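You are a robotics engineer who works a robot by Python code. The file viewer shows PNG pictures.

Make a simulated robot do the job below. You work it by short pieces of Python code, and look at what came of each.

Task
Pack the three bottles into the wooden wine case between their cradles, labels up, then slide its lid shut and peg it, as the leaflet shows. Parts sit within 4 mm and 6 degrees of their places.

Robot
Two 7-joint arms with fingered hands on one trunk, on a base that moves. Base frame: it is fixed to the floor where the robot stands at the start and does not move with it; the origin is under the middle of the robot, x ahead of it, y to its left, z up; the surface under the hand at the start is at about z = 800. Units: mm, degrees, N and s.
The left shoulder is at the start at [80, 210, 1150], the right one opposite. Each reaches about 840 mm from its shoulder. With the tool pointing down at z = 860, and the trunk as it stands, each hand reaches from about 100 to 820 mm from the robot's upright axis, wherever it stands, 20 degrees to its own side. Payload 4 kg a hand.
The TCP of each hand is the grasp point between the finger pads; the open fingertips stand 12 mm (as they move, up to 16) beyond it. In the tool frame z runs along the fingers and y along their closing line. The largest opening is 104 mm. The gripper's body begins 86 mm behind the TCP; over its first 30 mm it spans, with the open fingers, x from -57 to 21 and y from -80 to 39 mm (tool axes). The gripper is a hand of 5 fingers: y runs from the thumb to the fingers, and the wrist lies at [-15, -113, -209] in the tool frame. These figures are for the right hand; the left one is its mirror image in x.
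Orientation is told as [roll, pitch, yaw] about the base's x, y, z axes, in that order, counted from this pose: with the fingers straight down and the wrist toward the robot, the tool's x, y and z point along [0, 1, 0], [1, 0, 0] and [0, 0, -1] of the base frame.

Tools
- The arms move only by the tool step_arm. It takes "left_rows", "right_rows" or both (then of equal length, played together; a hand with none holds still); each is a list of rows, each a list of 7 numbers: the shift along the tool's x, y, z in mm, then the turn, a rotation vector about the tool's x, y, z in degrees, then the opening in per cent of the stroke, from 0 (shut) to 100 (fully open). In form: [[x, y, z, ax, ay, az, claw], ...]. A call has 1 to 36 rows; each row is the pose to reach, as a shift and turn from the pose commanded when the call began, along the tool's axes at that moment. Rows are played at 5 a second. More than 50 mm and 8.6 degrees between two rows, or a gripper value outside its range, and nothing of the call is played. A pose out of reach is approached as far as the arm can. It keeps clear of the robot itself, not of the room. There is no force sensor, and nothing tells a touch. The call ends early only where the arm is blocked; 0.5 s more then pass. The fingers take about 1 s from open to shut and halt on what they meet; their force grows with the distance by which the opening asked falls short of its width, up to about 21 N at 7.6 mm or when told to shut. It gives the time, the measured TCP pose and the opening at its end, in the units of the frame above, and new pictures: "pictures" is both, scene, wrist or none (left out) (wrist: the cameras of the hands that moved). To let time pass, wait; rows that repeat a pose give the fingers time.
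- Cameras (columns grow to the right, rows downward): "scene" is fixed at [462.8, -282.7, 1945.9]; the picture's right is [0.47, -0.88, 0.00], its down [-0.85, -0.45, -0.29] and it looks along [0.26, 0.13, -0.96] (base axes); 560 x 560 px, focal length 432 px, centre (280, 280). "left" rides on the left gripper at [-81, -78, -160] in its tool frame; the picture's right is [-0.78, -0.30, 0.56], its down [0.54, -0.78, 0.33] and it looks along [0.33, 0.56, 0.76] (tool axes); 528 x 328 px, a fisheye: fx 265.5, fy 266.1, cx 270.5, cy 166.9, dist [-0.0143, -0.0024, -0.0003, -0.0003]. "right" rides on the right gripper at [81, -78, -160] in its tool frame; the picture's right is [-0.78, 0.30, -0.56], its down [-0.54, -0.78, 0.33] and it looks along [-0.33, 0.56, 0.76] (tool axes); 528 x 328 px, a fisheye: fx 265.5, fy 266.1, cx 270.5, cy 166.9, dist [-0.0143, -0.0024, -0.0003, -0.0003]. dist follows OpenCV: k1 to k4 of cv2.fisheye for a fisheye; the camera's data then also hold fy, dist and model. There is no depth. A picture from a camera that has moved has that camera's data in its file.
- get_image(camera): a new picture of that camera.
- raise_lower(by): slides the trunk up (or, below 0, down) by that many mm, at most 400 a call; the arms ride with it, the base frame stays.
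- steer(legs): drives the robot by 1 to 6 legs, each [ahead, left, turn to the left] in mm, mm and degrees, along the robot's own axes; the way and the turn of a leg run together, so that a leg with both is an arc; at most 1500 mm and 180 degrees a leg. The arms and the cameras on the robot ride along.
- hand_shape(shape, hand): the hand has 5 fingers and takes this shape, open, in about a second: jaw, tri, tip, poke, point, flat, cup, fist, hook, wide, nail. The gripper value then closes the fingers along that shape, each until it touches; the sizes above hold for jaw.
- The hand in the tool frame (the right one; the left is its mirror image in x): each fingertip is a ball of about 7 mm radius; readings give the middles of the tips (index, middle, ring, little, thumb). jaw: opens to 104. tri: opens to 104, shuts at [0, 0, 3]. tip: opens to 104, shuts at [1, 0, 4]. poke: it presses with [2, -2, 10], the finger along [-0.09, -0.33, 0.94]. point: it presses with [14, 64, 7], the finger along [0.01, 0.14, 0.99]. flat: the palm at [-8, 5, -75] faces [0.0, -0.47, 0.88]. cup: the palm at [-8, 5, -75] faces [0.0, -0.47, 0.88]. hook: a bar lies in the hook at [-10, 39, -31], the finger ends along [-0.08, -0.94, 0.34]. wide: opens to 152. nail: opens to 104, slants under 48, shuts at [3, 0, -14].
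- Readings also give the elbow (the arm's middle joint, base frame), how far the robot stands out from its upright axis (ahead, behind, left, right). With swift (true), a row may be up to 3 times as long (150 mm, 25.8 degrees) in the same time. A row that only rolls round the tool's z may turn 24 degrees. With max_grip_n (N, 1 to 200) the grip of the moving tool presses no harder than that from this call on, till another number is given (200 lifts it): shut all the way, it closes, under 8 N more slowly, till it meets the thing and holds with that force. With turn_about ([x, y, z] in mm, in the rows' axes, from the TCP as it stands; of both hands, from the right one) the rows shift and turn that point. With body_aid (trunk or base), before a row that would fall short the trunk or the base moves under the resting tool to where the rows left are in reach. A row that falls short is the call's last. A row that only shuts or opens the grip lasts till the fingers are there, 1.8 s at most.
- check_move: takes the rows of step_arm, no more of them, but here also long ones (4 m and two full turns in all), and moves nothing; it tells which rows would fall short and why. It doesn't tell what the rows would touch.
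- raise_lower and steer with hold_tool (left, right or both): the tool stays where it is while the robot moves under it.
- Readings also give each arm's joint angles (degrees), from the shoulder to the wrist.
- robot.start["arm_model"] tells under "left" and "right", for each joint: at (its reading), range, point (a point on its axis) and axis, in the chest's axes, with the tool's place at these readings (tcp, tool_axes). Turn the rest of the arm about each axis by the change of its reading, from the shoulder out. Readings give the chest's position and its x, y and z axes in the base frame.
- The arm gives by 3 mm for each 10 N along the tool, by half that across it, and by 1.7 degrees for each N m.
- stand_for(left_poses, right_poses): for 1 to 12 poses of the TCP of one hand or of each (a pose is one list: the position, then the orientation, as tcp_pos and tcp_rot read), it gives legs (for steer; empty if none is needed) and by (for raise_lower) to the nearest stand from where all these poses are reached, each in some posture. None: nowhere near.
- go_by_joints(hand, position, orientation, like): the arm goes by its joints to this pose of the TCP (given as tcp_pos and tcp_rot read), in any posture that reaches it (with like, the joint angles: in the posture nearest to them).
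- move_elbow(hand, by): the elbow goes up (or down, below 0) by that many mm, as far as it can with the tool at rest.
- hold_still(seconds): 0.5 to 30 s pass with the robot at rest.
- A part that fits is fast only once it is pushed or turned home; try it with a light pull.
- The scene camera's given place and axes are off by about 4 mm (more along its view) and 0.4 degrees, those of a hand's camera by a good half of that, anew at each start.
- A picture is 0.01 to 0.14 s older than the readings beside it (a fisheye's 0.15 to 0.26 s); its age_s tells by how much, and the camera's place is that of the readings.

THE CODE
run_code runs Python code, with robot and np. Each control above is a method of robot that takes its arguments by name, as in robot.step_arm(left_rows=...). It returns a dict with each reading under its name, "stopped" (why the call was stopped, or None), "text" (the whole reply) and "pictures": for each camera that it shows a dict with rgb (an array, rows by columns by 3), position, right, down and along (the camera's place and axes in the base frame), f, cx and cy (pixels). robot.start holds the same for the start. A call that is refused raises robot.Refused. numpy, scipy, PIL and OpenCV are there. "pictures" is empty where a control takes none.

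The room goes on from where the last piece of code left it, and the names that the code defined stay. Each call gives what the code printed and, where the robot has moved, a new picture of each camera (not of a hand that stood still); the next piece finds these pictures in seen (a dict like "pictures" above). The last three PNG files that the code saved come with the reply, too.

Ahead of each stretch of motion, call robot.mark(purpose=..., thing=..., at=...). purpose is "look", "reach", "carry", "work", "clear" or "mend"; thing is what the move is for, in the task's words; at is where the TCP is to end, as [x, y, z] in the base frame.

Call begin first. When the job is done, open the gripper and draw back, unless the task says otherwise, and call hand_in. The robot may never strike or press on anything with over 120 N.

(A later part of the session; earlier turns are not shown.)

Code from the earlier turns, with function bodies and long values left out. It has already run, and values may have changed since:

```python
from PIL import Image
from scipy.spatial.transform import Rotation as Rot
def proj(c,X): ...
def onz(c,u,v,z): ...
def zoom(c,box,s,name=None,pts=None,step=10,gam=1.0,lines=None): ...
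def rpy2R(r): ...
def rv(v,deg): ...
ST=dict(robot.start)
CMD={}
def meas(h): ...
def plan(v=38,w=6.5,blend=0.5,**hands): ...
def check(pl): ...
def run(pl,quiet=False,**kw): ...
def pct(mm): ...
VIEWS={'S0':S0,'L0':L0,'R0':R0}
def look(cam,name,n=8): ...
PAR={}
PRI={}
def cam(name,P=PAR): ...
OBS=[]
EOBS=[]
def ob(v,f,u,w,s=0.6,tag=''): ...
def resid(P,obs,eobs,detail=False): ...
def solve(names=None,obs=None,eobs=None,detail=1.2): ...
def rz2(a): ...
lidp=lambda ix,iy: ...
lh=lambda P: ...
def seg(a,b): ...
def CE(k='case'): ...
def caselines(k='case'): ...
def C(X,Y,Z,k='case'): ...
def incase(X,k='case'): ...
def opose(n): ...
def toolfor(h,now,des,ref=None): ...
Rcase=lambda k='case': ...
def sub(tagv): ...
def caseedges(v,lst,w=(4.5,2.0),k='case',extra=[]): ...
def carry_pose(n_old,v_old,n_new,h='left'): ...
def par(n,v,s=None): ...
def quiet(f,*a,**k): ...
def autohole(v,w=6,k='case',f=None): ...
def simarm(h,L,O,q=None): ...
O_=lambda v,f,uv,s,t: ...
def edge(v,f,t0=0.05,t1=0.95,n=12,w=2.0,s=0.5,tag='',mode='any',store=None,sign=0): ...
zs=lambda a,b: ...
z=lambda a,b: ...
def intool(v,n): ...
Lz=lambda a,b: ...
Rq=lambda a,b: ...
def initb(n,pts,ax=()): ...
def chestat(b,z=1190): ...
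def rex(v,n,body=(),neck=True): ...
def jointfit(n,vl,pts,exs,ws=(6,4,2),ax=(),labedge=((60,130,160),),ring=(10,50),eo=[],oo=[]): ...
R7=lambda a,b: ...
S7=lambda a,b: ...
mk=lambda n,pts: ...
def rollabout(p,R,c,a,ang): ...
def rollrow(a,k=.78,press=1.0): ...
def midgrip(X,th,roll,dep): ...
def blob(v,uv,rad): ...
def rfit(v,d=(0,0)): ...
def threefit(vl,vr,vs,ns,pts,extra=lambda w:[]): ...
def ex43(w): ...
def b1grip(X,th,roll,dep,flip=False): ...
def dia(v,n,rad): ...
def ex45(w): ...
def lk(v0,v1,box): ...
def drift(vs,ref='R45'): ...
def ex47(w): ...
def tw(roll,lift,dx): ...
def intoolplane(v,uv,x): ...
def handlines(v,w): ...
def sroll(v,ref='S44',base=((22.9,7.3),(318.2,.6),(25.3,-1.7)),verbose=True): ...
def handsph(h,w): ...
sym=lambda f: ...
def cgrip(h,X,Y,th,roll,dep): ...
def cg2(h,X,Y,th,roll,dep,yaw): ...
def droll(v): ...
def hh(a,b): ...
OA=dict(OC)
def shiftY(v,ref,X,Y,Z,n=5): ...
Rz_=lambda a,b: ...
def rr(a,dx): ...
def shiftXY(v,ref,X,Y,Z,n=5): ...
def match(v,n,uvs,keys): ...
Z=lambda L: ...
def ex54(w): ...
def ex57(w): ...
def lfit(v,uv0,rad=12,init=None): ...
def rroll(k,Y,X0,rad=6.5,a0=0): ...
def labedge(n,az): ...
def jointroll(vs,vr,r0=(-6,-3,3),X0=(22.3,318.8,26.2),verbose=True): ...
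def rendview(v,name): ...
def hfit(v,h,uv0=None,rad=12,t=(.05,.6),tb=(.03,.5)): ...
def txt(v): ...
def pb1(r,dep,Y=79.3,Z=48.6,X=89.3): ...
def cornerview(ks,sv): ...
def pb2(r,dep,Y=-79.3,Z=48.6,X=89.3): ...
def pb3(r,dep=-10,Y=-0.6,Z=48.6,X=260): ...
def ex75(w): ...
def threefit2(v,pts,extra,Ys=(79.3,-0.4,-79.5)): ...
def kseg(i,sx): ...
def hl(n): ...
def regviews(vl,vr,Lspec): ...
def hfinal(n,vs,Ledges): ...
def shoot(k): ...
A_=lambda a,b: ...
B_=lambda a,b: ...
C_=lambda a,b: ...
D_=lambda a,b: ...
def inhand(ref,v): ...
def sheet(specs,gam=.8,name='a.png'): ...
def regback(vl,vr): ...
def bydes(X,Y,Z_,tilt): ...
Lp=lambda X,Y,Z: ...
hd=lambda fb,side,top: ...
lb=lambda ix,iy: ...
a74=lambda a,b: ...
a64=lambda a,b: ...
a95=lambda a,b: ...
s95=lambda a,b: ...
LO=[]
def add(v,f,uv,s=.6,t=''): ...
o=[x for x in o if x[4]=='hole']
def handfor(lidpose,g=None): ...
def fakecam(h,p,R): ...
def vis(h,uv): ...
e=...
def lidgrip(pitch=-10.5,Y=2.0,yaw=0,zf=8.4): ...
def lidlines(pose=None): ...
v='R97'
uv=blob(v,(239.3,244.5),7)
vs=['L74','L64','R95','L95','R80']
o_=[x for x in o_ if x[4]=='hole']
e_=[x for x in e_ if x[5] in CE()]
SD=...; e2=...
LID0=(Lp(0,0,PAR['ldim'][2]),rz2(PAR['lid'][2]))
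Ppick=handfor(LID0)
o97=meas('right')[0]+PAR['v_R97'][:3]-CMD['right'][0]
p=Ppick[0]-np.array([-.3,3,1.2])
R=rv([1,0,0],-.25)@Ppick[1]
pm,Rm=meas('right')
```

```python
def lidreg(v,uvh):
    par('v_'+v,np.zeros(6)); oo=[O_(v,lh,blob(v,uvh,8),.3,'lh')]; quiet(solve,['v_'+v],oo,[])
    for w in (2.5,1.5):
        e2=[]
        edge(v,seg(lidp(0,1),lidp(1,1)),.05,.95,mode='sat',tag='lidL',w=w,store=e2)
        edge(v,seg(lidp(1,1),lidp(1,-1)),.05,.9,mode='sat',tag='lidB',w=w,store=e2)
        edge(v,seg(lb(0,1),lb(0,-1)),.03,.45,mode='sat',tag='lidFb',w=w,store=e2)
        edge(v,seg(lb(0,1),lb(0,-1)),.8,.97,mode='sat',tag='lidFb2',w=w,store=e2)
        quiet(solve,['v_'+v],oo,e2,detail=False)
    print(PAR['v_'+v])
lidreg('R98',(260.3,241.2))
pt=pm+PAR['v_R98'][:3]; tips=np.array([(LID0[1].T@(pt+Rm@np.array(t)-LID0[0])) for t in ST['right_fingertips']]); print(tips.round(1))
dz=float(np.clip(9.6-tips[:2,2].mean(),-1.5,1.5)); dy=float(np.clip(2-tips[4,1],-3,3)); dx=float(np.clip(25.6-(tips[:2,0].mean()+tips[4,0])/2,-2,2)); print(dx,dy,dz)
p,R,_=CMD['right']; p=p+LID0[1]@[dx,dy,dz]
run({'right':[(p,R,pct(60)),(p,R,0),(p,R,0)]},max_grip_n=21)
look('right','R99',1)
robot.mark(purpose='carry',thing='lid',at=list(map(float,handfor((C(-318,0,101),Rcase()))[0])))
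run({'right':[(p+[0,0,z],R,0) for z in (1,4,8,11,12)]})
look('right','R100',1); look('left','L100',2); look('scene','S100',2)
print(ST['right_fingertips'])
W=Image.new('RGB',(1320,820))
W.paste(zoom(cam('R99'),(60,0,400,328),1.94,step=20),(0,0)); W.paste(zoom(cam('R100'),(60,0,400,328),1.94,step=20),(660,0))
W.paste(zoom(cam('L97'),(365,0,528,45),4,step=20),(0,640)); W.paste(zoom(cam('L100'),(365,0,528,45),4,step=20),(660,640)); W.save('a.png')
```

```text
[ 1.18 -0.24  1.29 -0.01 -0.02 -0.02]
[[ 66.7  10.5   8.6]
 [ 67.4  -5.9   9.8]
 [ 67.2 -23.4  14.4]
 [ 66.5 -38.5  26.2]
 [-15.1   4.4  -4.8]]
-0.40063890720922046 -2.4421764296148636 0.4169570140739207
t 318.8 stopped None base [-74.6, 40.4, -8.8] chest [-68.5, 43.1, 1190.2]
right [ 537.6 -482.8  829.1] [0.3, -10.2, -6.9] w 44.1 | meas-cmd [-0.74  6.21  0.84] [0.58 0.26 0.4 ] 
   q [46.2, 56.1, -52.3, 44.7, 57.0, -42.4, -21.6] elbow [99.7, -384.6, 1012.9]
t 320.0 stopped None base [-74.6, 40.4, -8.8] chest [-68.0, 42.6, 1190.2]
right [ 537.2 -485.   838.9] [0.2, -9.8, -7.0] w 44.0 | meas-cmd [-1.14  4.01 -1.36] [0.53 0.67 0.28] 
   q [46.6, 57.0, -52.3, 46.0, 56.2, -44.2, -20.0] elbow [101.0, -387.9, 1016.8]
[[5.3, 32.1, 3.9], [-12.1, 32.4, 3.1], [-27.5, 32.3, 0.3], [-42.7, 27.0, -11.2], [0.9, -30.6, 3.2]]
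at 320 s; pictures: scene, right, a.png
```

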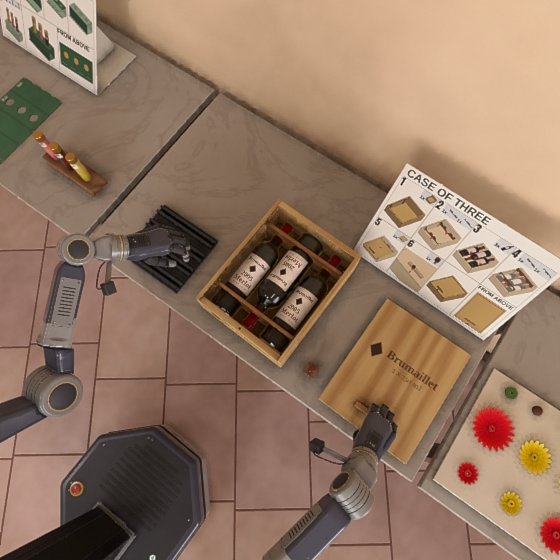

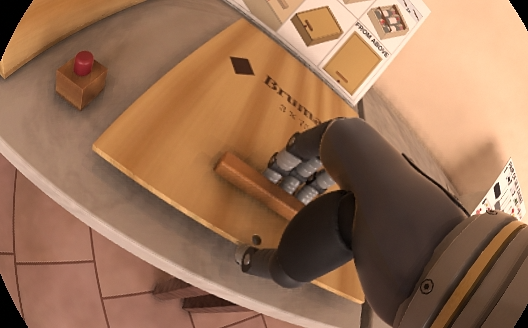

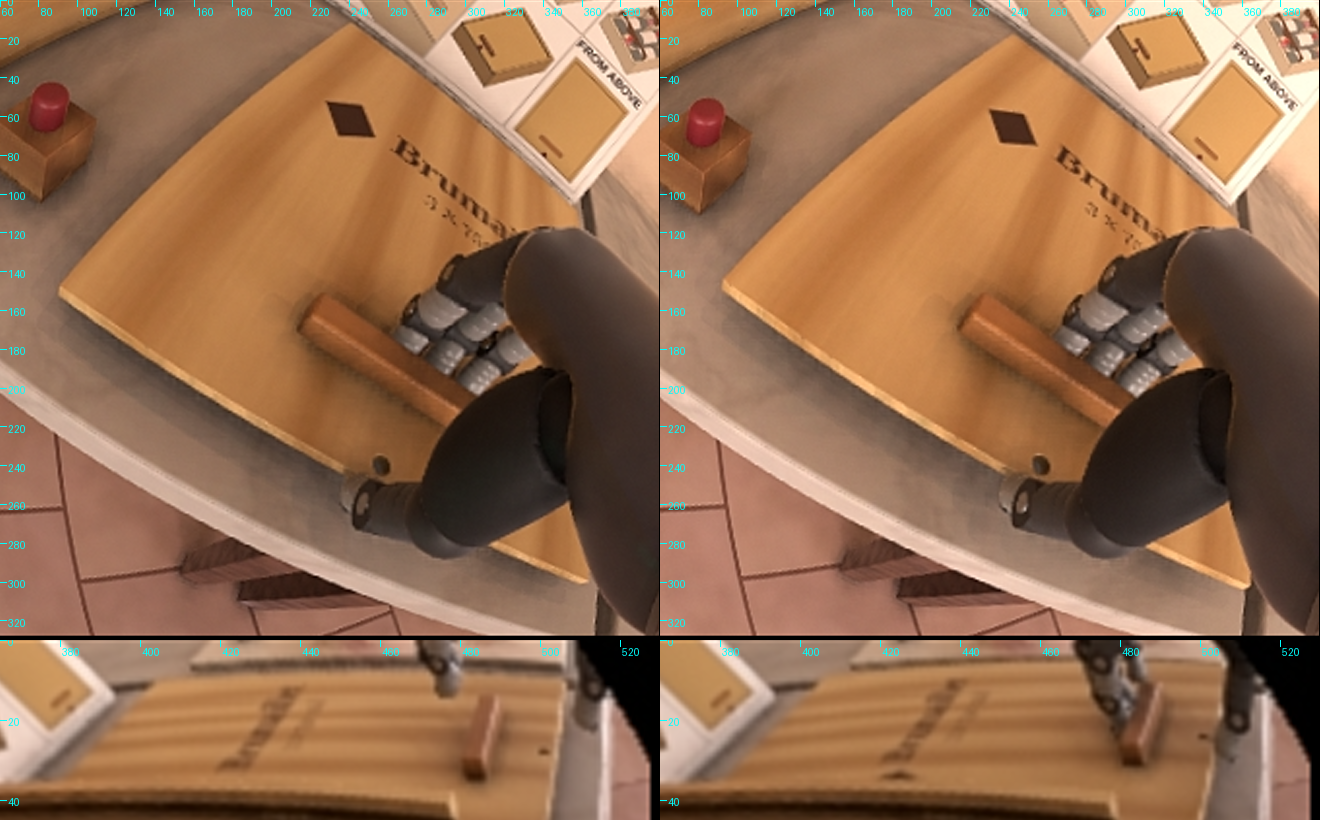

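```python
def lq(n,X,Y,Z=0.):
    def f(P):
        q=P[n]; return q[:3]+Rot.from_euler('xyz',q[3:],degrees=True).as_matrix()@np.array([X,Y,Z],float)
    return f
uv=blob('R97',(229.5,78.5),16); dpt=LID0[1].T@(onz(cam('R97'),*uv,LID0[0][2])-LID0[0]); print(dpt)
LL,LW,_,LHX=PAR['ldim']; LT=PAR['hdim'][4]
def lidedges(n,v,w,store):
    if v[0]=='R':
        edge(v,seg(lq(n,0,LW),lq(n,LL,LW)),.05,.95,mode='any',tag='lidL',w=w,store=store)
        edge(v,seg(lq(n,LL,LW),lq(n,LL,-LW)),.05,.85,mode='any',tag='lidB',w=w,store=store)
        edge(v,seg(lq(n,0,LW,-LT),lq(n,0,-LW,-LT)),.03,.42,mode='sat',tag='lidFb',w=w,store=store)
        edge(v,seg(lq(n,0,LW,-LT),lq(n,0,-LW,-LT)),.8,.97,mode='sat',tag='lidFb2',w=w,store=store)
def lidinhand(v,n,init,uvh=(256,239.5),uvd=None):
    par(n,init,[10,10,10,6,6,6]); c=cam(v)
    uvd=proj(c,lq(n,*dpt[:2])(PAR)) if uvd is None else uvd
    oo=[O_(v,lq(n,LHX,0),blob(v,uvh,7),.4,'lh'),O_(v,lq(n,*dpt[:2]),blob(v,blob(v,uvd,17),16),.3,'d')]
    quiet(solve,[n],oo,[])
    for w in (5,3,1.5):
        e2=[]; lidedges(n,v,w,e2); SD=quiet(solve,[n],oo,e2,detail=False)
    r=resid(PAR,oo,e2); p,R=opose(n); pm,Rm=VIEWS[v]['tool']
    print(v,'rms %.2f'%np.sqrt(np.mean(r**2)),'world',p,PAR[n][3:],'| in tool',Rm.T@(p-pm),Rot.from_matrix((Rm@rpy2R([0,-10.5,0]).T).T@R).as_euler('xyz',degrees=True),SD[n].round(2))
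    return oo,e2
i0=np.r_[LID0[0],0,0,PAR['lid'][2]]
for k in ('R98','R99','R100'):
    if k!='R98': par('v_'+k,np.zeros(6))
lidinhand('R99','l99',i0); lidinhand('R100','l100',i0+[0,0,10,0,1.5,0]);
print([(lq('l100',X,Y,-LT)(PAR)[2]-PAR['zt']).round(1) for X in (0,LL) for Y in (LW,-LW)],[(lq('l99',X,Y,-LT)(PAR)[2]-PAR['zt']).round(1) for X in (0,LL) for Y in (LW,-LW)])
look('right','R101',1); par('v_R101',np.zeros(6)); lidinhand('R101','l101',PAR['l100']); print(ST['time'])
```

```text
[190.91  78.56   0.  ]
R99 rms 1.06 world [ 512.68 -481.82  821.53] [-0.33 -1.1  -7.43] | in tool [ -2.03 -25.8    3.04] [-0.62 -1.4  -0.57] [0.37 0.4  0.76 0.28 0.13 0.13]
R100 rms 0.75 world [ 511.75 -482.38  834.19] [-1.21  1.43 -9.05] | in tool [ -0.5  -26.     0.29] [-1.39  0.73 -2.09] [0.37 0.4  0.75 0.26 0.13 0.13]
[array([23.4]), array([28.8]), array([15.2]), array([20.6])] [array([12.7]), array([14.2]), array([18.9]), array([20.4])]
R101 rms 1.18 world [ 511.8  -482.39  833.89] [-1.45  0.67 -9.18] | in tool [ -0.5  -26.01   0.59] [-1.62 -0.03 -2.22] [0.39 0.43 0.81 0.28 0.15 0.14]
320.0
at 320 s; pictures: none, as the robot has not moved
```

```python
look('right','R102',2); par('v_R102',np.zeros(6)); lidinhand('R102','l102',PAR['l101'])
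def lidpose(Xc,Yc,Zb,yaw,pitch=0,roll=0):
    # pose from the back-left bottom corner in case coordinates
    R=Rcase()@Rot.from_euler('xyz',[roll,pitch,yaw],degrees=True).as_matrix(); return C(Xc,Yc,Zb)-R@[LL,LW,-LT],R
now=opose('l102'); ref=(CMD['right'][0]+np.array([0,2.0,-.8]),CMD['right'][1])
print(incase(lq('l102',LL,LW,-LT)(PAR)))
Ws=[lidpose(318,-252,45,.5,-.5),lidpose(280,-252,85,0,-.5),lidpose(180,-205,138,-1,-.5),lidpose(55,-30,138,-3,-.5),lidpose(10,105,122,-4,0),lidpose(9,116,115,-4,0)]
sp=[16,28,34,34,30,12]
PL=plan(right=[toolfor('right',now,w_,ref)+(0,s_) for w_,s_ in zip(Ws,sp)],blend=.8)
simarm('right',PL['right'],OA); r=check(PL)
for p_,R_,g_ in PL['right']:
    Q=R_@ref[1].T; print(incase(p_+Q@(lq('l102',LL,LW,-LT)(PAR)-ref[0])).round(),end=' ')
```

```text
R102 rms 1.28 world [ 511.91 -482.54  833.64] [-1.34  0.56 -9.16] | in tool [ -0.64 -25.92   0.86] [-1.51 -0.15 -2.19] [0.39 0.43 0.81 0.29 0.15 0.14]
[ 320.94 -254.62   19.37]
0 [ 46.  57. -52.  44.  57. -43. -21.] e0 elb [ 103. -386. 1018.] (194, 'table') (27.9, 'table', 20)
3 [ 53.  55. -52.  58.  53. -50. -15.] e0 elb [  74. -395. 1009.] (239, 'table') (66.6, 'table', 20)
6 [ 65.  49. -55.  85.  46. -64.  -4.] e0 elb [  20. -389.  983.] (318, 'table') (122.4, 'table', 5)
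9 [ 72.  40. -59. 108.  37. -75.   6.] e0 elb [ -12. -359.  952.] (363, 'wallR') (175.7, 'table', 5)
12 [ 72.  28. -68. 126.  22. -84.  15.] e0 elb [ -23. -309.  921.] (382, 'wallR') (199.0, 'wallR', 2)
15 [ 67.  16. -83. 136.  -1. -92.  24.] e0 elb [ -24. -260.  901.] (415, 'wallR') (232.7, 'wallR', 7)
18 [  30.   10.  -72.  134.  -24. -100.   36.] e0 elb [  -2. -219.  893.] (441, 'wallR') (261.5, 'wallF', 7)
21 [  -2.    9.  -51.  128.  -32. -101.   42.] e0 elb [   5. -195.  892.] (449, 'wallF') (270.6, 'wallF', 7)
22 [  -7.    8.  -46.  128.  -33. -101.   41.] e0 elb [   2. -191.  891.] (449, 'wallF') (270.6, 'wallF', 7)
23 rows: every row is in reach
right fingertips at the last pose, as now bent (base frame): [[316.0, -45.0, 934.0], [313.0, -62.0, 934.0], [309.0, -77.0, 937.0], [299.0, -91.0, 948.0], [256.0, -37.0, 923.0]]
[ 321. -256.   22.] [ 319. -255.   31.] [ 311. -253.   48.] [ 294. -251.   68.] [ 273. -247.   86.] [ 248. -237.  102.] [ 221. -224.  116.] [ 195. -210.  129.] [ 172. -191.  136.] [ 152. -166.  138.] [ 134. -140.  138.] [ 116. -115.  138.] [ 97. -89. 138.] [ 78. -62. 138.] [ 61. -36. 137.] [ 49.  -9. 135.] [ 39.  18. 132.] [ 30.  46. 129.] [ 21.  72. 126.] [ 14.  96. 122.] [ 10. 110. 118.] [  9. 115. 115.] [  9. 116. 115.]
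at 320 s; pictures: scene
```

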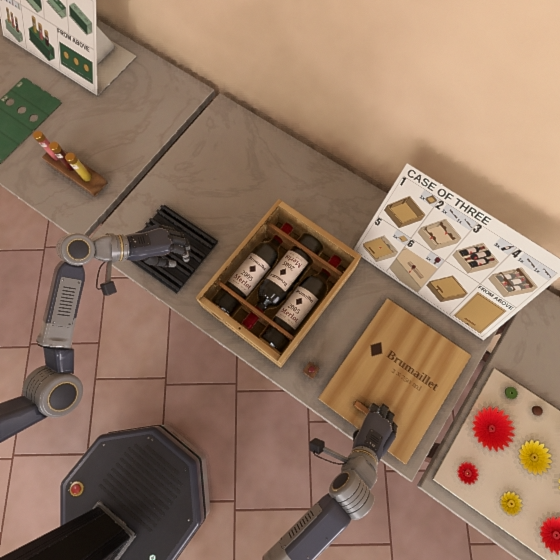

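```python
Ws[-2]=lidpose(10,105,126,-4,0); Ws[-1]=lidpose(9,116,118,-4,0)
PL=plan(right=[toolfor('right',now,w_,ref)+(0,s_) for w_,s_ in zip(Ws,sp)],blend=.8)
run(PL)
robot.hold_still(seconds=0.5) if False else None
shoot(103)
for k in ('L103','R103'): par('v_'+k,np.zeros(6))
carry_pose('l102','R102','l103','right'); 
def lidl(n): return lidlines(opose(n))
zoom(cam('R103'),(60,0,420,328),3.4,'a.png',step=20,gam=.8,lines=lidl('l103')+caselines())
zoom(cam('L103'),(300,0,528,280),4,'b.png',step=20,gam=.8,lines=lidl('l103')+caselines());
```

```text
t 325.7 stopped None base [-74.6, 40.4, -8.8] chest [-68.7, 43.8, 1188.8]
right [284.1 -43.  934.5] [1.5, -11.1, -11.6] w 43.4 | meas-cmd [-1.53  4.57  2.32] [ 0.4  -0.05  0.14] 
   q [17.4, 24.3, -78.8, 129.2, -20.7, -110.7, 56.8] elbow [71.1, -245.9, 913.8]
at 326 s; pictures: scene, right, a.png, b.png
```

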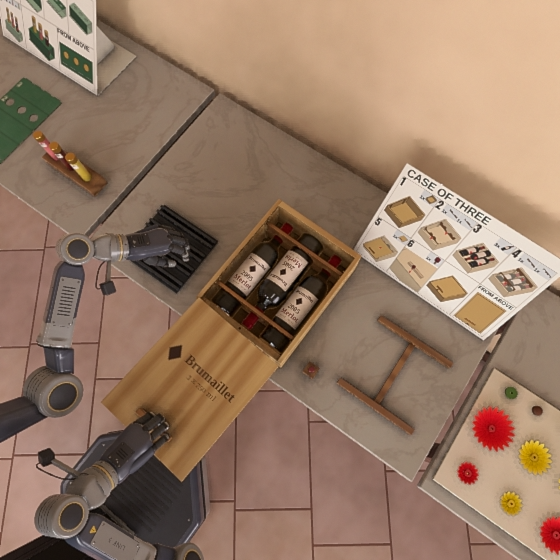

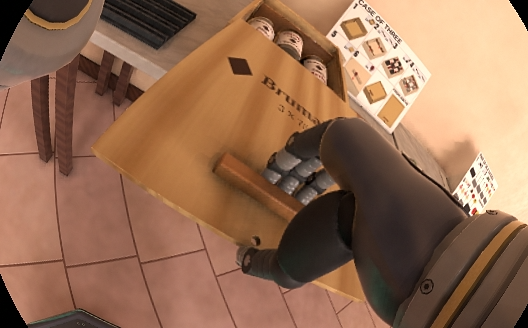

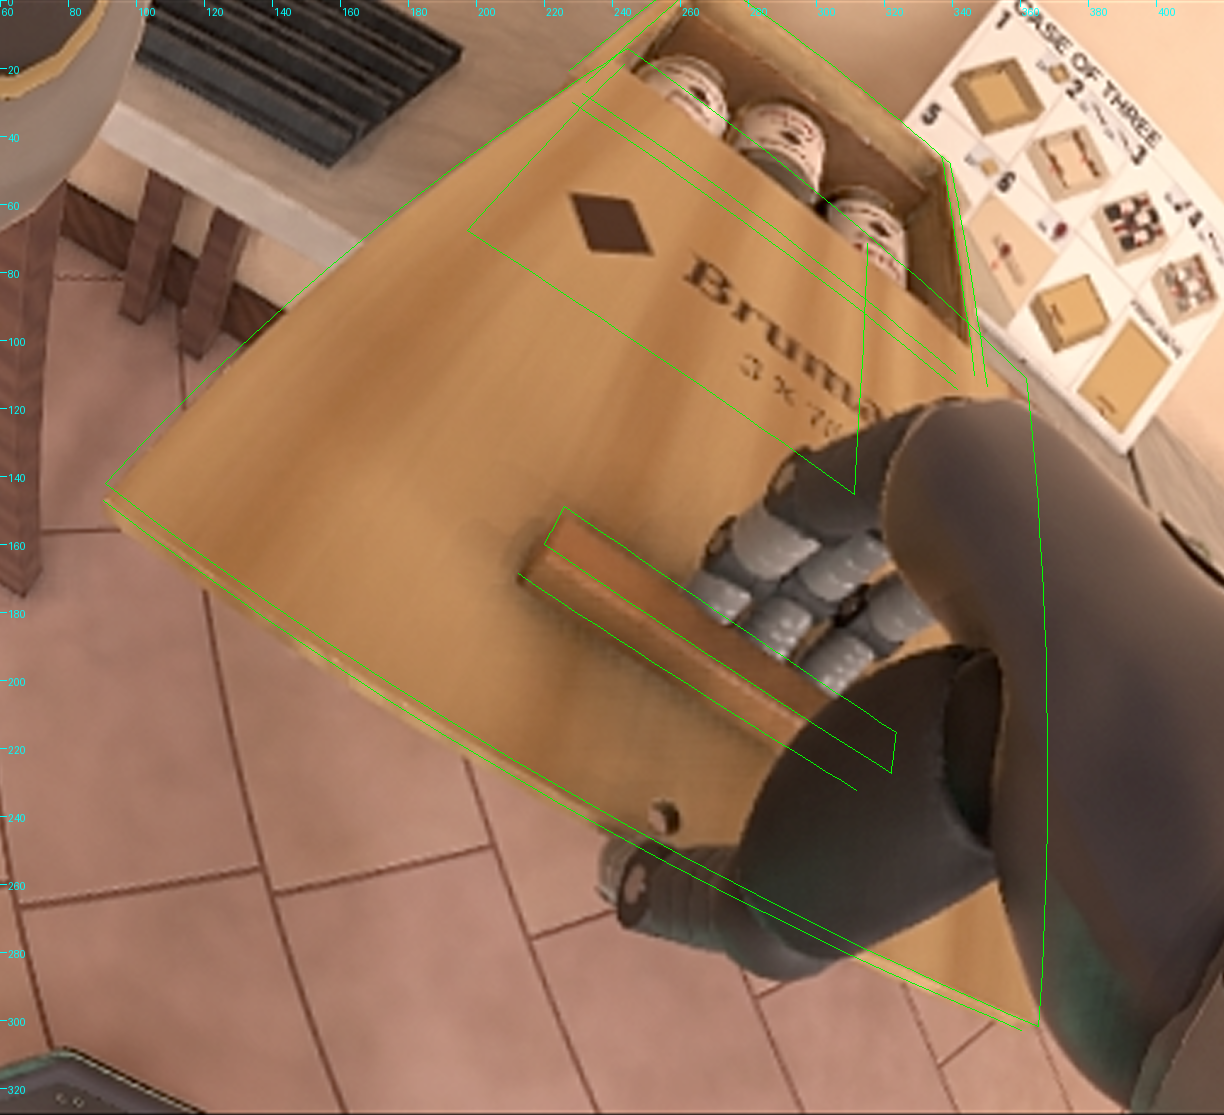

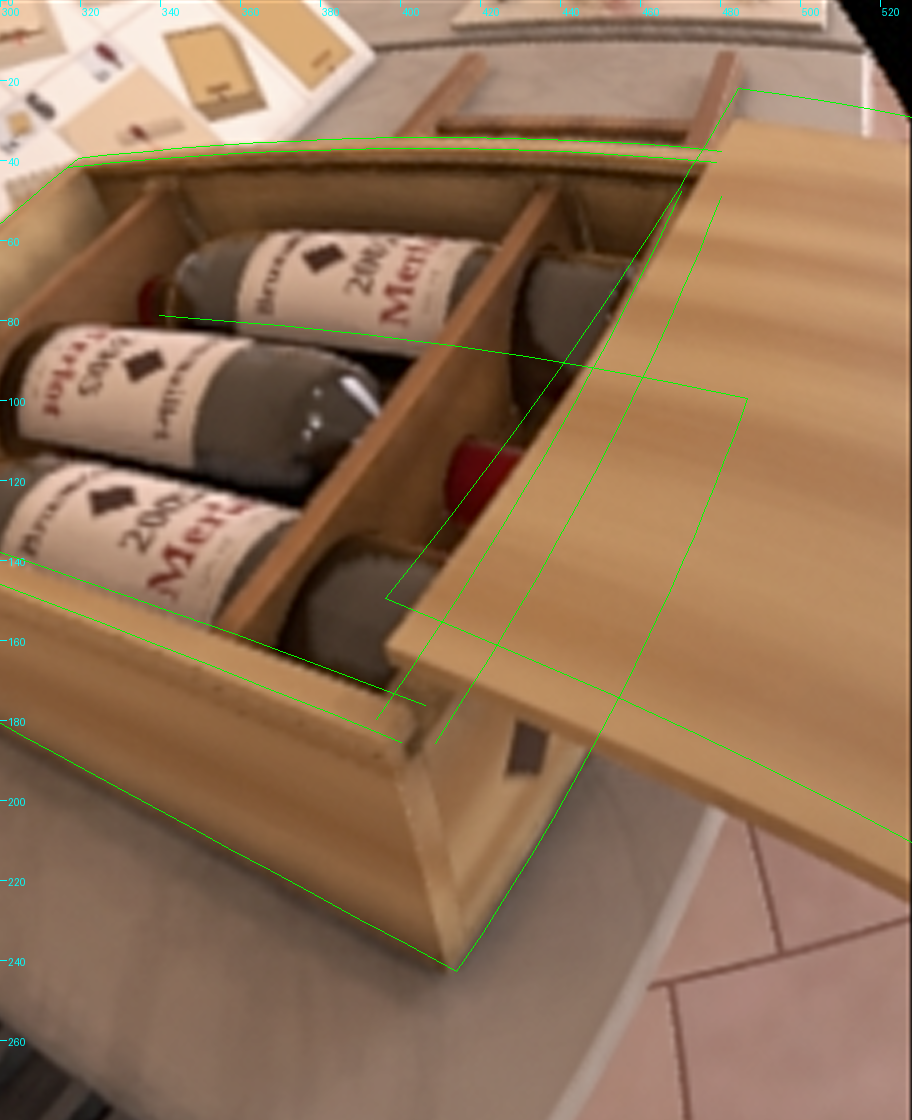

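```python
v='L97'; OBS[:]=[o for o in OBS if o[0]!=v]; par('v_'+v,np.zeros(6)); autohole(v,4)
caseedges(v,[('topB',.1,.9,'sat'),('botL',.05,.6,'sat'),('botF',.05,.9,'sat'),('inF',.05,.9,'lum'),('inL',.05,.7,'lum'),('inR',.1,.9,'lum')],w=(2.5,1.5))
def cpL(v): par('v_'+v,PAR['v_L97'].copy()); PRI['v_'+v]=(PAR['v_L97'].copy(),np.array([.15,.15,.15,.03,.03,.03])); VIEWS[v].update({k:VIEWS['L97'][k] for k in ('position','right','down','along','tool')})
print(VIEWS['L103']['tool'][0],VIEWS['L97']['tool'][0],lk('L97','L103',(250,100,360,200)))
cq=sheet([('L103',380,145,45),('L103',462,18,45),('S103',185,280,40),('S103',262,348,40),('S103',85,385,40),('S103',160,455,40)])
```

```text
rms 0.36309042059675267
L97 topB edge mean -0.02 sd 0.17 n 12
L97 botL edge mean 0.18 sd 0.22 n 12
L97 botF edge mean 0.18 sd 0.06 n 12
L97 inF edge mean -0.24 sd 0.05 n 12
L97 inL edge mean -0.17 sd 0.19 n 12
L97 inR edge mean -0.03 sd 0.09 n 11
rms 0.2686599893460662
L97 [-0.7  -0.64  0.21  0.07 -0.07  0.01]
[659.3  99.9 951.1] [658.6  99.2 952. ] (array([ 0.34, -0.46], dtype=float32), 0.9890985645953897)
at 326 s; pictures: a.png
```

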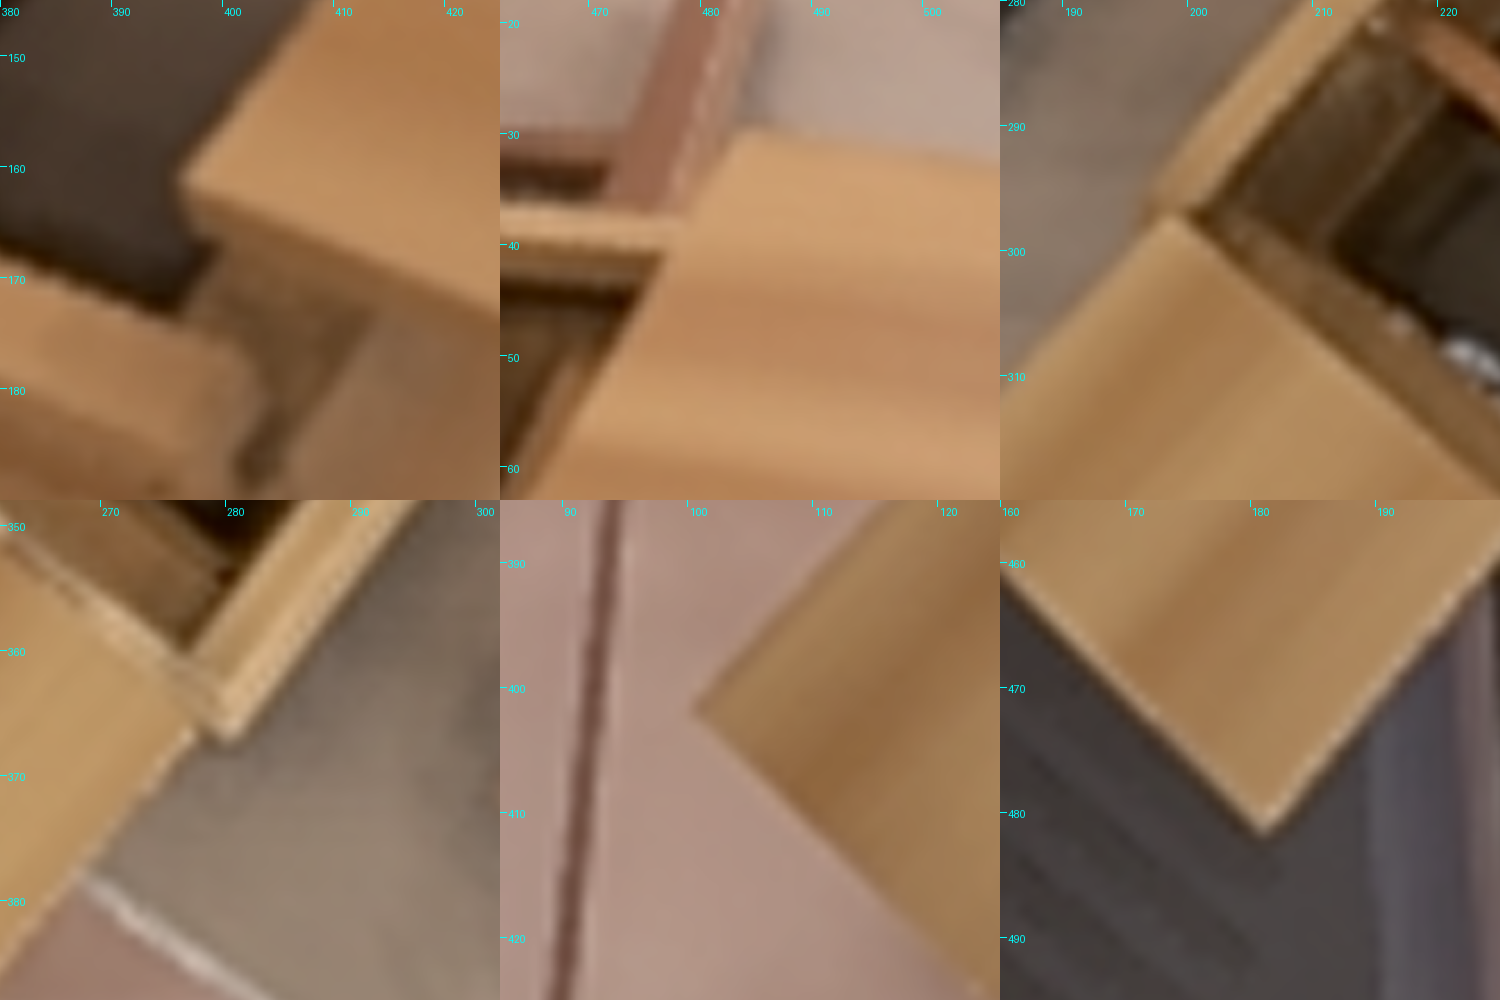

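```python
def regL(v):
    EOBS[:]=[o for o in EOBS if o[0]!=v]; OBS[:]=[o for o in OBS if o[0]!=v]
    # start from the L97 registration: the left hand has not been moved
    d=VIEWS['L97']['tool'][0]-VIEWS[v]['tool'][0]; Q=Rot.from_matrix(VIEWS['L97']['tool'][1]@VIEWS[v]['tool'][1].T).as_rotvec()
    v0=PAR['v_L97']+np.r_[d,np.degrees(Q)]; par('v_'+v,v0); PRI['v_'+v]=(v0.copy(),np.array([.7,.7,.7,.1,.1,.1]))
    quiet(caseedges,v,[('topB',.1,.9,'sat'),('botL',.05,.6,'sat'),('inL',.15,.7,'lum'),('inR',.15,.9,'lum'),('botF',.02,.12,'sat')],w=(2.5,1.5))
def lidfit(k,n,init,pts=(),useR=True,ws=(4,2.5,1.5),verbose=False):
    vl,vr,vs_='L%d'%k,'R%d'%k,'S%d'%k; regL(vl); par('v_'+vr,np.zeros(6)); PRI['v_'+vr]=(np.zeros(6),np.array([1.5,1.5,1.5,.2,.2,.2]))
    par(n,init,[10,10,10,4,4,4]); oo=[O_(v,lq(n,*a),uv,.5,'c') for v,a,uv in pts]
    if pts: quiet(solve,[n],oo,[])
    for w in ws:
        o2=oo+[O_(vs_,lq(n,*dpt[:2]),blob(vs_,proj(cam(vs_),lq(n,*dpt[:2])(PAR)),11),.2,'dS')]
        e2=[]
        edge(vs_,seg(lq(n,0,LW),lq(n,LL,LW)),.05,.8,mode='any',tag='sL',w=min(w,2),store=e2,s=.3)
        edge(vs_,seg(lq(n,0,-LW),lq(n,LL,-LW)),.25,.8,mode='any',tag='sR',w=min(w,2),store=e2,s=.3)
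        edge(vs_,seg(lq(n,0,LW),lq(n,0,-LW)),.03,.3,mode='any',tag='sF1',w=min(w,2),store=e2,s=.3)
        edge(vs_,seg(lq(n,0,LW),lq(n,0,-LW)),.72,.97,mode='any',tag='sF2',w=min(w,2),store=e2,s=.3)
        edge(vl,seg(lq(n,LL,LW),lq(n,LL,-LW)),.02,.1,mode='any',tag='lB1',w=w,store=e2)
        edge(vl,seg(lq(n,LL,LW),lq(n,LL,-LW)),.35,.9,mode='any',tag='lB2',w=w,store=e2)
        edge(vl,seg(lq(n,LL,LW,-LT),lq(n,0,LW,-LT)),.18,.3,mode='sat',tag='lLb',w=w,store=e2)
        edge(vl,seg(lq(n,LL,LW),lq(n,0,LW)),.02,.3,mode='lum',tag='lLt',w=min(w,2),store=e2,sign=0)
        edge(vl,seg(lq(n,LL,-LW),lq(n,0,-LW)),.03,.2,mode='sat',tag='lR',w=w,store=e2)
        NM=[n]
        if useR:
            o2+=[O_(vr,lq(n,*dpt[:2]),blob(vr,blob(vr,(240,66),17),16),.3,'dR')]
            edge(vr,seg(lq(n,0,LW),lq(n,LL,LW)),.03,.35,mode='sat',tag='rL',w=w,store=e2)
            edge(vr,seg(lq(n,0,LW,-LT),lq(n,0,-LW,-LT)),.03,.42,mode='sat',tag='rF',w=w,store=e2)
            NM+=['v_'+vr]
        SD=quiet(solve,NM,o2,e2,detail=False)
    if verbose: resid(PAR,o2,e2,.6)
    r=resid(PAR,o2,e2); p,R=opose(n)
    print('rms %.2f'%np.sqrt(np.mean(r**2)),'euler',Rot.from_matrix(Rcase().T@R).as_euler('xyz',degrees=True),'sd',SD[n].round(2),'vR',PAR['v_'+vr])
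    for nm,a in (('BL',(LL,LW)),('BR',(LL,-LW)),('FL',(0,LW)),('FR',(0,-LW))): print(nm,incase(lq(n,*a,-LT)(PAR)),end='  ')
    print()
pts=[('L103',(LL,LW,0),cq[0](176,180)),('L103',(LL,LW,-LT),cq[0](188,232)),('L103',(LL,-LW,0),cq[1](737,126)),('S103',(LL,LW,0),cq[2](1172,210)),('S103',(0,LW,0),cq[4](690,711)),('S103',(0,-LW,0),cq[5](1263,838))]
lidfit(103,'l103',PAR['l103'],pts,verbose=True)
zoom(cam('L103'),(300,0,528,280),4,'b.png',step=20,gam=.8,lines=lidl('l103')+caselines());
```

```text
S103 sL edge mean -0.23 sd 0.15 n 11
S103 sR edge mean -0.03 sd 0.10 n 12
S103 sF1 edge mean -0.35 sd 0.11 n 12
S103 sF2 edge mean 0.00 sd 0.06 n 12
L103 lB1 edge mean 0.36 sd 0.10 n 12
L103 lB2 edge mean -0.12 sd 0.36 n 12
L103 lLb edge mean -0.29 sd 0.13 n 12
L103 lLt edge mean -0.05 sd 0.07 n 12
L103 lR edge mean 0.10 sd 0.09 n 11
R103 rL edge mean 0.02 sd 0.07 n 12
R103 rF edge mean -0.01 sd 0.10 n 12
rms 0.37 euler [ 0.72  0.91 -3.23] sd [0.22 0.32 0.98 0.1  0.21 0.08] vR [ 0.24  0.61  1.21  0.02 -0.06 -0.03]
BL [  5.6  121.46 117.72]  BR [  -8.92 -134.86  114.47]  FL [-319.36  139.8   122.9 ]  FR [-333.88 -116.51  119.66]
at 326 s; pictures: b.png
```

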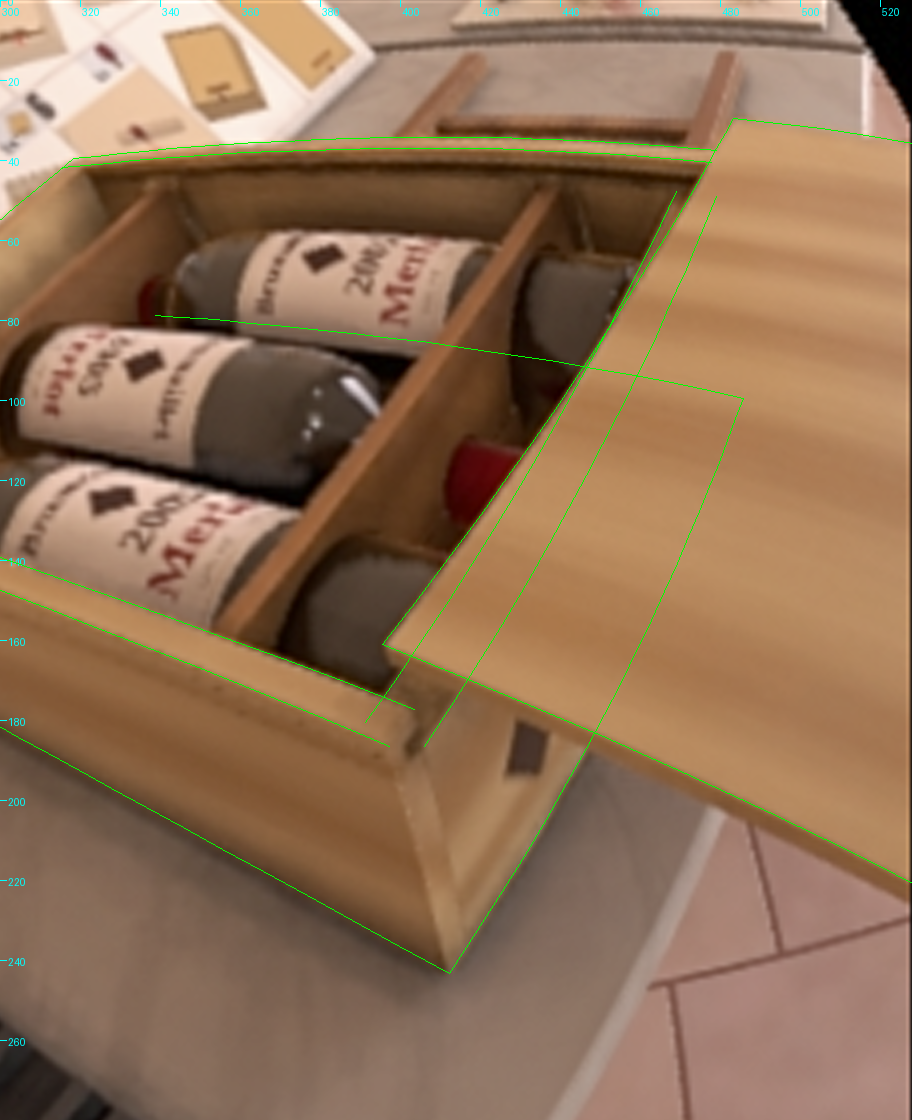

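```python
REFPTS=None
def mkref():
    c=cam('L97'); out=[]
    for X,Y,Z_,n_ in ((0,133.4,0,8),(342,133.4,107.8,8),(342,-133.4,107.8,8),(0,133.4,107.8,5),(275,-122,94,6),(67.6,122,0,0)):
        if n_: out.append((C(X,Y,Z_),proj(c,C(X,Y,Z_)),n_))
    return out
REFPTS=mkref()
def regL(v):
    EOBS[:]=[o for o in EOBS if o[0]!=v]; OBS[:]=[o for o in OBS if o[0]!=v]
    d=VIEWS['L97']['tool'][0]-VIEWS[v]['tool'][0]; Q=Rot.from_matrix(VIEWS['L97']['tool'][1]@VIEWS[v]['tool'][1].T).as_rotvec()
    v0=PAR['v_L97']+np.r_[d,np.degrees(Q)]; par('v_'+v,v0); PRI['v_'+v]=(v0.copy(),np.array([.7,.7,.7,.1,.1,.1]))
    for X,uv,n_ in REFPTS:
        i,j=np.round(uv).astype(int)
        try: d,cc=lk('L97',v,(i-n_,j-n_,i+n_+1,j+n_+1))
        except Exception: continue
        if cc>.96 and np.abs(d).max()<3: ob(v,lambda P,X=X:X,*(uv+d),.2,'ref')
    quiet(caseedges,v,[('topB',.1,.9,'sat'),('botL',.05,.6,'sat'),('inL',.15,.7,'lum'),('inR',.15,.9,'lum')],w=(2.5,1.5)); print('regL',len(sub([v])[0]),PAR['v_'+v]-v0)
lidfit(103,'l103',PAR['l103'],pts)
now=opose('l103')
A=toolfor('right',now,lidpose(8.5,118,108,-3.5,.6)); B=toolfor('right',now,lidpose(8.5,118,93,-3.5,.55))
run(plan(right=[A+(0,8),B+(0,6)],blend=.4))
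shoot(104); carry_pose('l103','R103','l104','right'); lidfit(104,'l104',PAR['l104']); droll('S104')
zoom(cam('L104'),(360,20,528,230),5.2,'b.png',step=20,gam=.8,lines=lidl('l104')[:4]);
```

```text
regL 3 [-1.05  0.04 -0.7   0.06  0.14 -0.05]
rms 0.40 euler [ 0.67  0.9  -3.27] sd [0.23 0.32 0.98 0.1  0.21 0.08] vR [-0.    0.68  0.9   0.02 -0.04 -0.04]
BL [  5.46 121.35 117.24]  BR [  -9.23 -134.96  114.26]  FL [-319.49  139.92  122.38]  FR [-334.18 -116.39  119.4 ]  
t 327.2 stopped None base [-74.6, 40.4, -8.8] chest [-68.8, 43.8, 1188.8]
right [284.9 -45.6 910.7] [0.8, -11.2, -11.6] w 43.3 | meas-cmd [-2.9   4.38  3.09] [0.44 0.19 0.23] 
   q [27.3, 19.3, -87.8, 127.2, -24.7, -104.3, 55.9] elbow [44.4, -249.1, 908.2]
regL 4 [-1.52  0.13 -0.57  0.06  0.14 -0.07]
rms 0.85 euler [-1.69  0.77 -5.13] sd [0.27 0.43 1.26 0.13 0.27 0.1 ] vR [ 0.55  1.09 -3.87 -0.14  0.37  0.25]
BL [ 11.51 110.69  87.14]  BR [ -11.34 -144.92   94.73]  FL [-312.68  139.81   91.5 ]  FR [-335.54 -115.81   99.09]  
S104 | X 23.1 roll -10.8 (39/165) | X 319.0 roll   8.5 (34/166) | X 26.2 roll   9.1 (35/160)
at 327 s; pictures: scene, right, b.png
```

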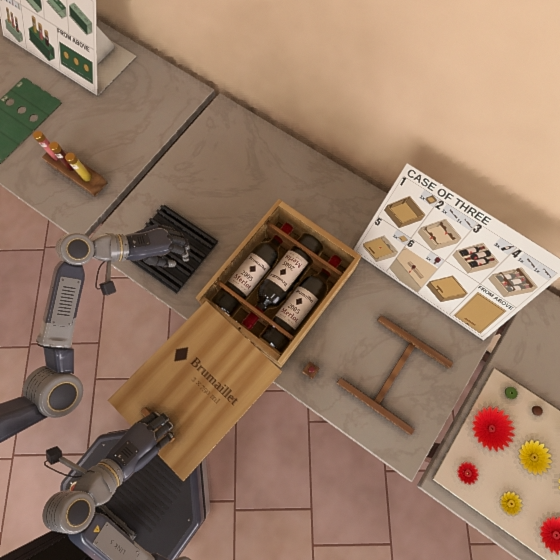

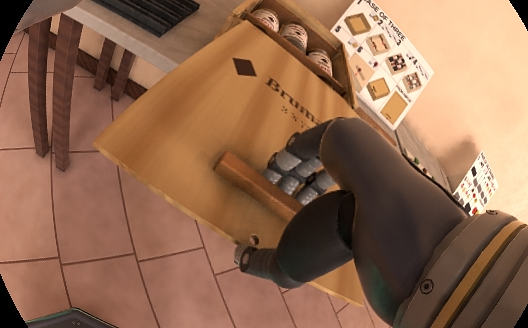

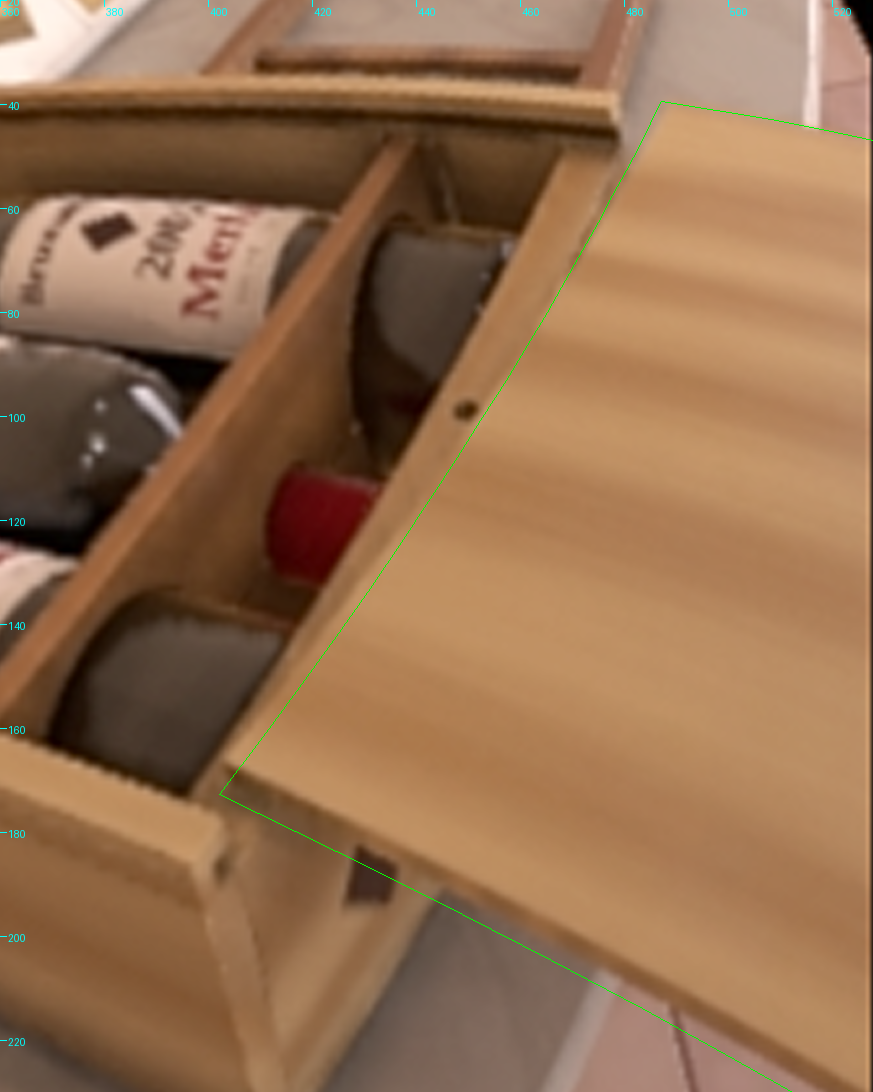

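```python
pts=[('L104',(LL,LW,0),(402.7,167.1)),('L104',(LL,LW,-LT),(403.6,171.6)),('L104',(LL,-LW,0),(486.9,39.2))]
i0=PAR['l104'].copy(); i0[2]+=3; i0[3]=0; i0[4]=0
lidfit(104,'l104',i0,pts,ws=(2.5,1.5),verbose=True)
zoom(cam('L104'),(360,20,528,230),5.2,'b.png',step=20,gam=.8,lines=lidl('l104')[:4]+[(lq('l104',LL,LW,-LT)(PAR),lq('l104',0,LW,-LT)(PAR))])
zoom(cam('S104'),(90,280,300,490),5,'a.png',step=20,gam=.8,lines=lidl('l104')[:4]);
```

```text
regL 4 [-1.52  0.13 -0.57  0.06  0.14 -0.07]
L104 c [-0.88 -1.44]
L104 c [-0.6 -1.7]
L104 c [1.24 0.33]
S104 sL edge mean -0.05 sd 0.11 n 12
S104 sR edge mean 0.11 sd 0.08 n 12
S104 sF1 edge mean -0.20 sd 0.08 n 12
S104 sF2 edge mean 0.13 sd 0.04 n 12
L104 lB1 edge mean -0.92 sd 0.25 n 5
L104 lB2 edge mean 0.51 sd 0.22 n 12
L104 lLb edge mean -0.19 sd 0.12 n 12
L104 lLt edge mean 0.10 sd 0.05 n 12
L104 lR edge mean -0.03 sd 0.08 n 10
R104 rL edge mean 0.05 sd 0.12 n 12
R104 rF edge mean 0.02 sd 0.08 n 12
rms 0.65 euler [ 0.12  0.48 -5.36] sd [0.25 0.39 1.12 0.11 0.24 0.1 ] vR [ 0.13  0.49 -0.18  0.03  0.09 -0.11]
BL [ 11.81 108.42  94.34]  BR [ -12.17 -147.2    93.8 ]  FL [-312.28  138.82   97.09]  FR [-336.26 -116.8    96.55]
at 327 s; pictures: b.png, a.png
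```

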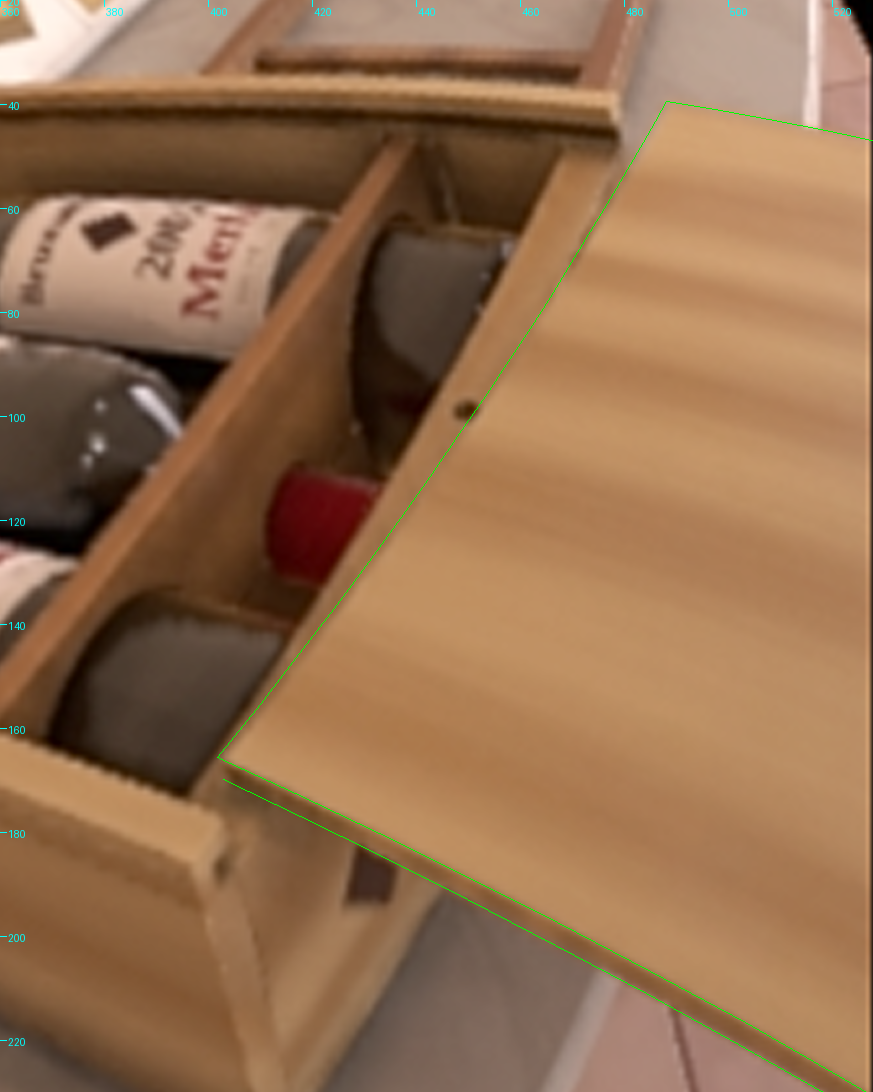

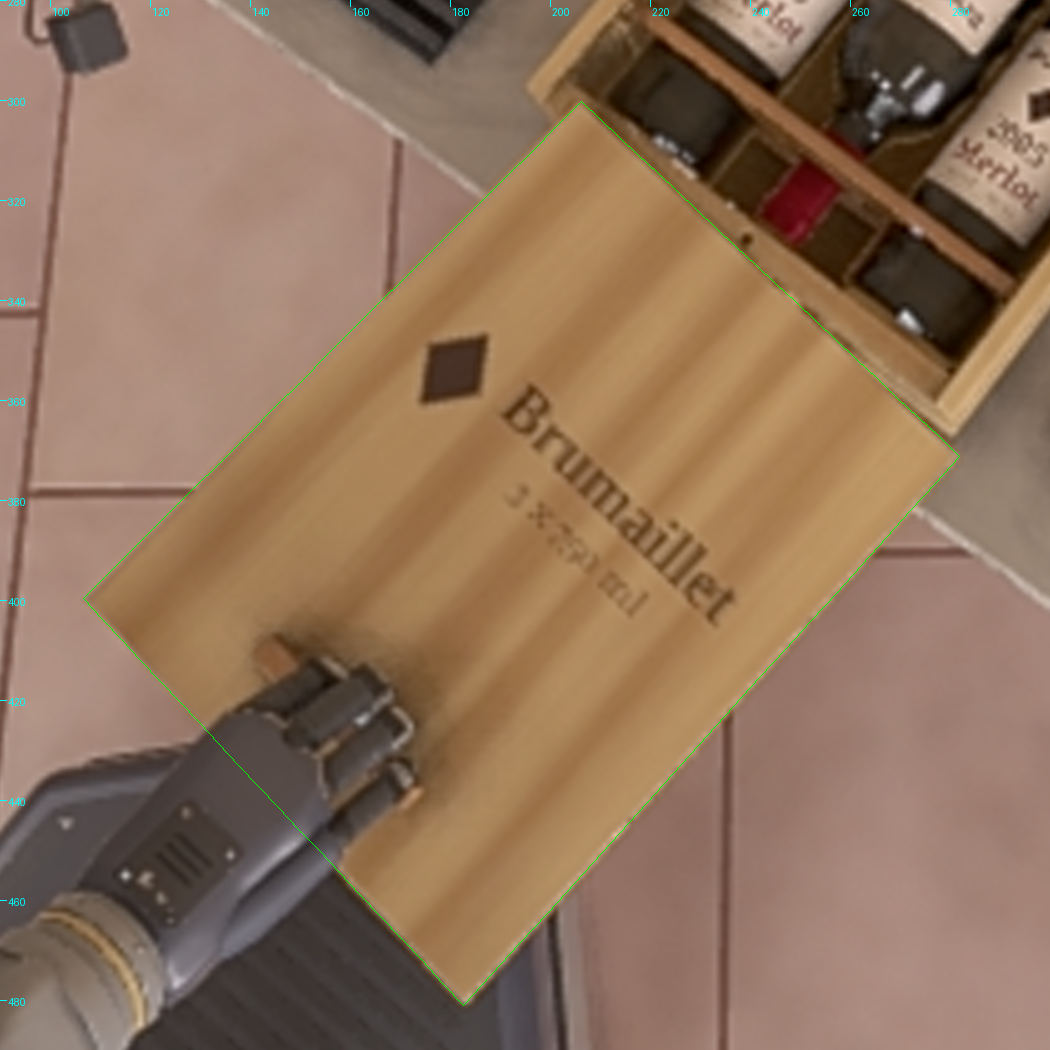

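```python
shoot(105); print(robot.get_image('scene')['time'] if 'time' in robot.get_image('scene') else '')
lidfit(105,'l105',PAR['l104'],ws=(2.5,1.5),verbose=True)
zoom(cam('L105'),(360,20,528,230),5.2,'b.png',step=20,gam=.8,lines=lidl('l105')[:4]+[(lq('l105',LL,LW,-LT)(PAR),lq('l105',0,LW,-LT)(PAR))]);
for k in (100,101,102,103,104,105): print(k,blob('R%d'%k,blob('R%d'%k,(241,66),17),16))
```

```text
Traceback (most recent call last):
  File "code239", line 1, in <module>
    shoot(105); print(robot.get_image('scene')['time'] if 'time' in robot.get_image('scene') else '')
                                                                    ~~~~~~~~~~~~~~~^^^^^^^^^
TypeError: Robot.__getattr__.<locals>.call() takes 0 positional arguments but 1 was given
at 327 s; pictures: none, as the robot has not moved
```

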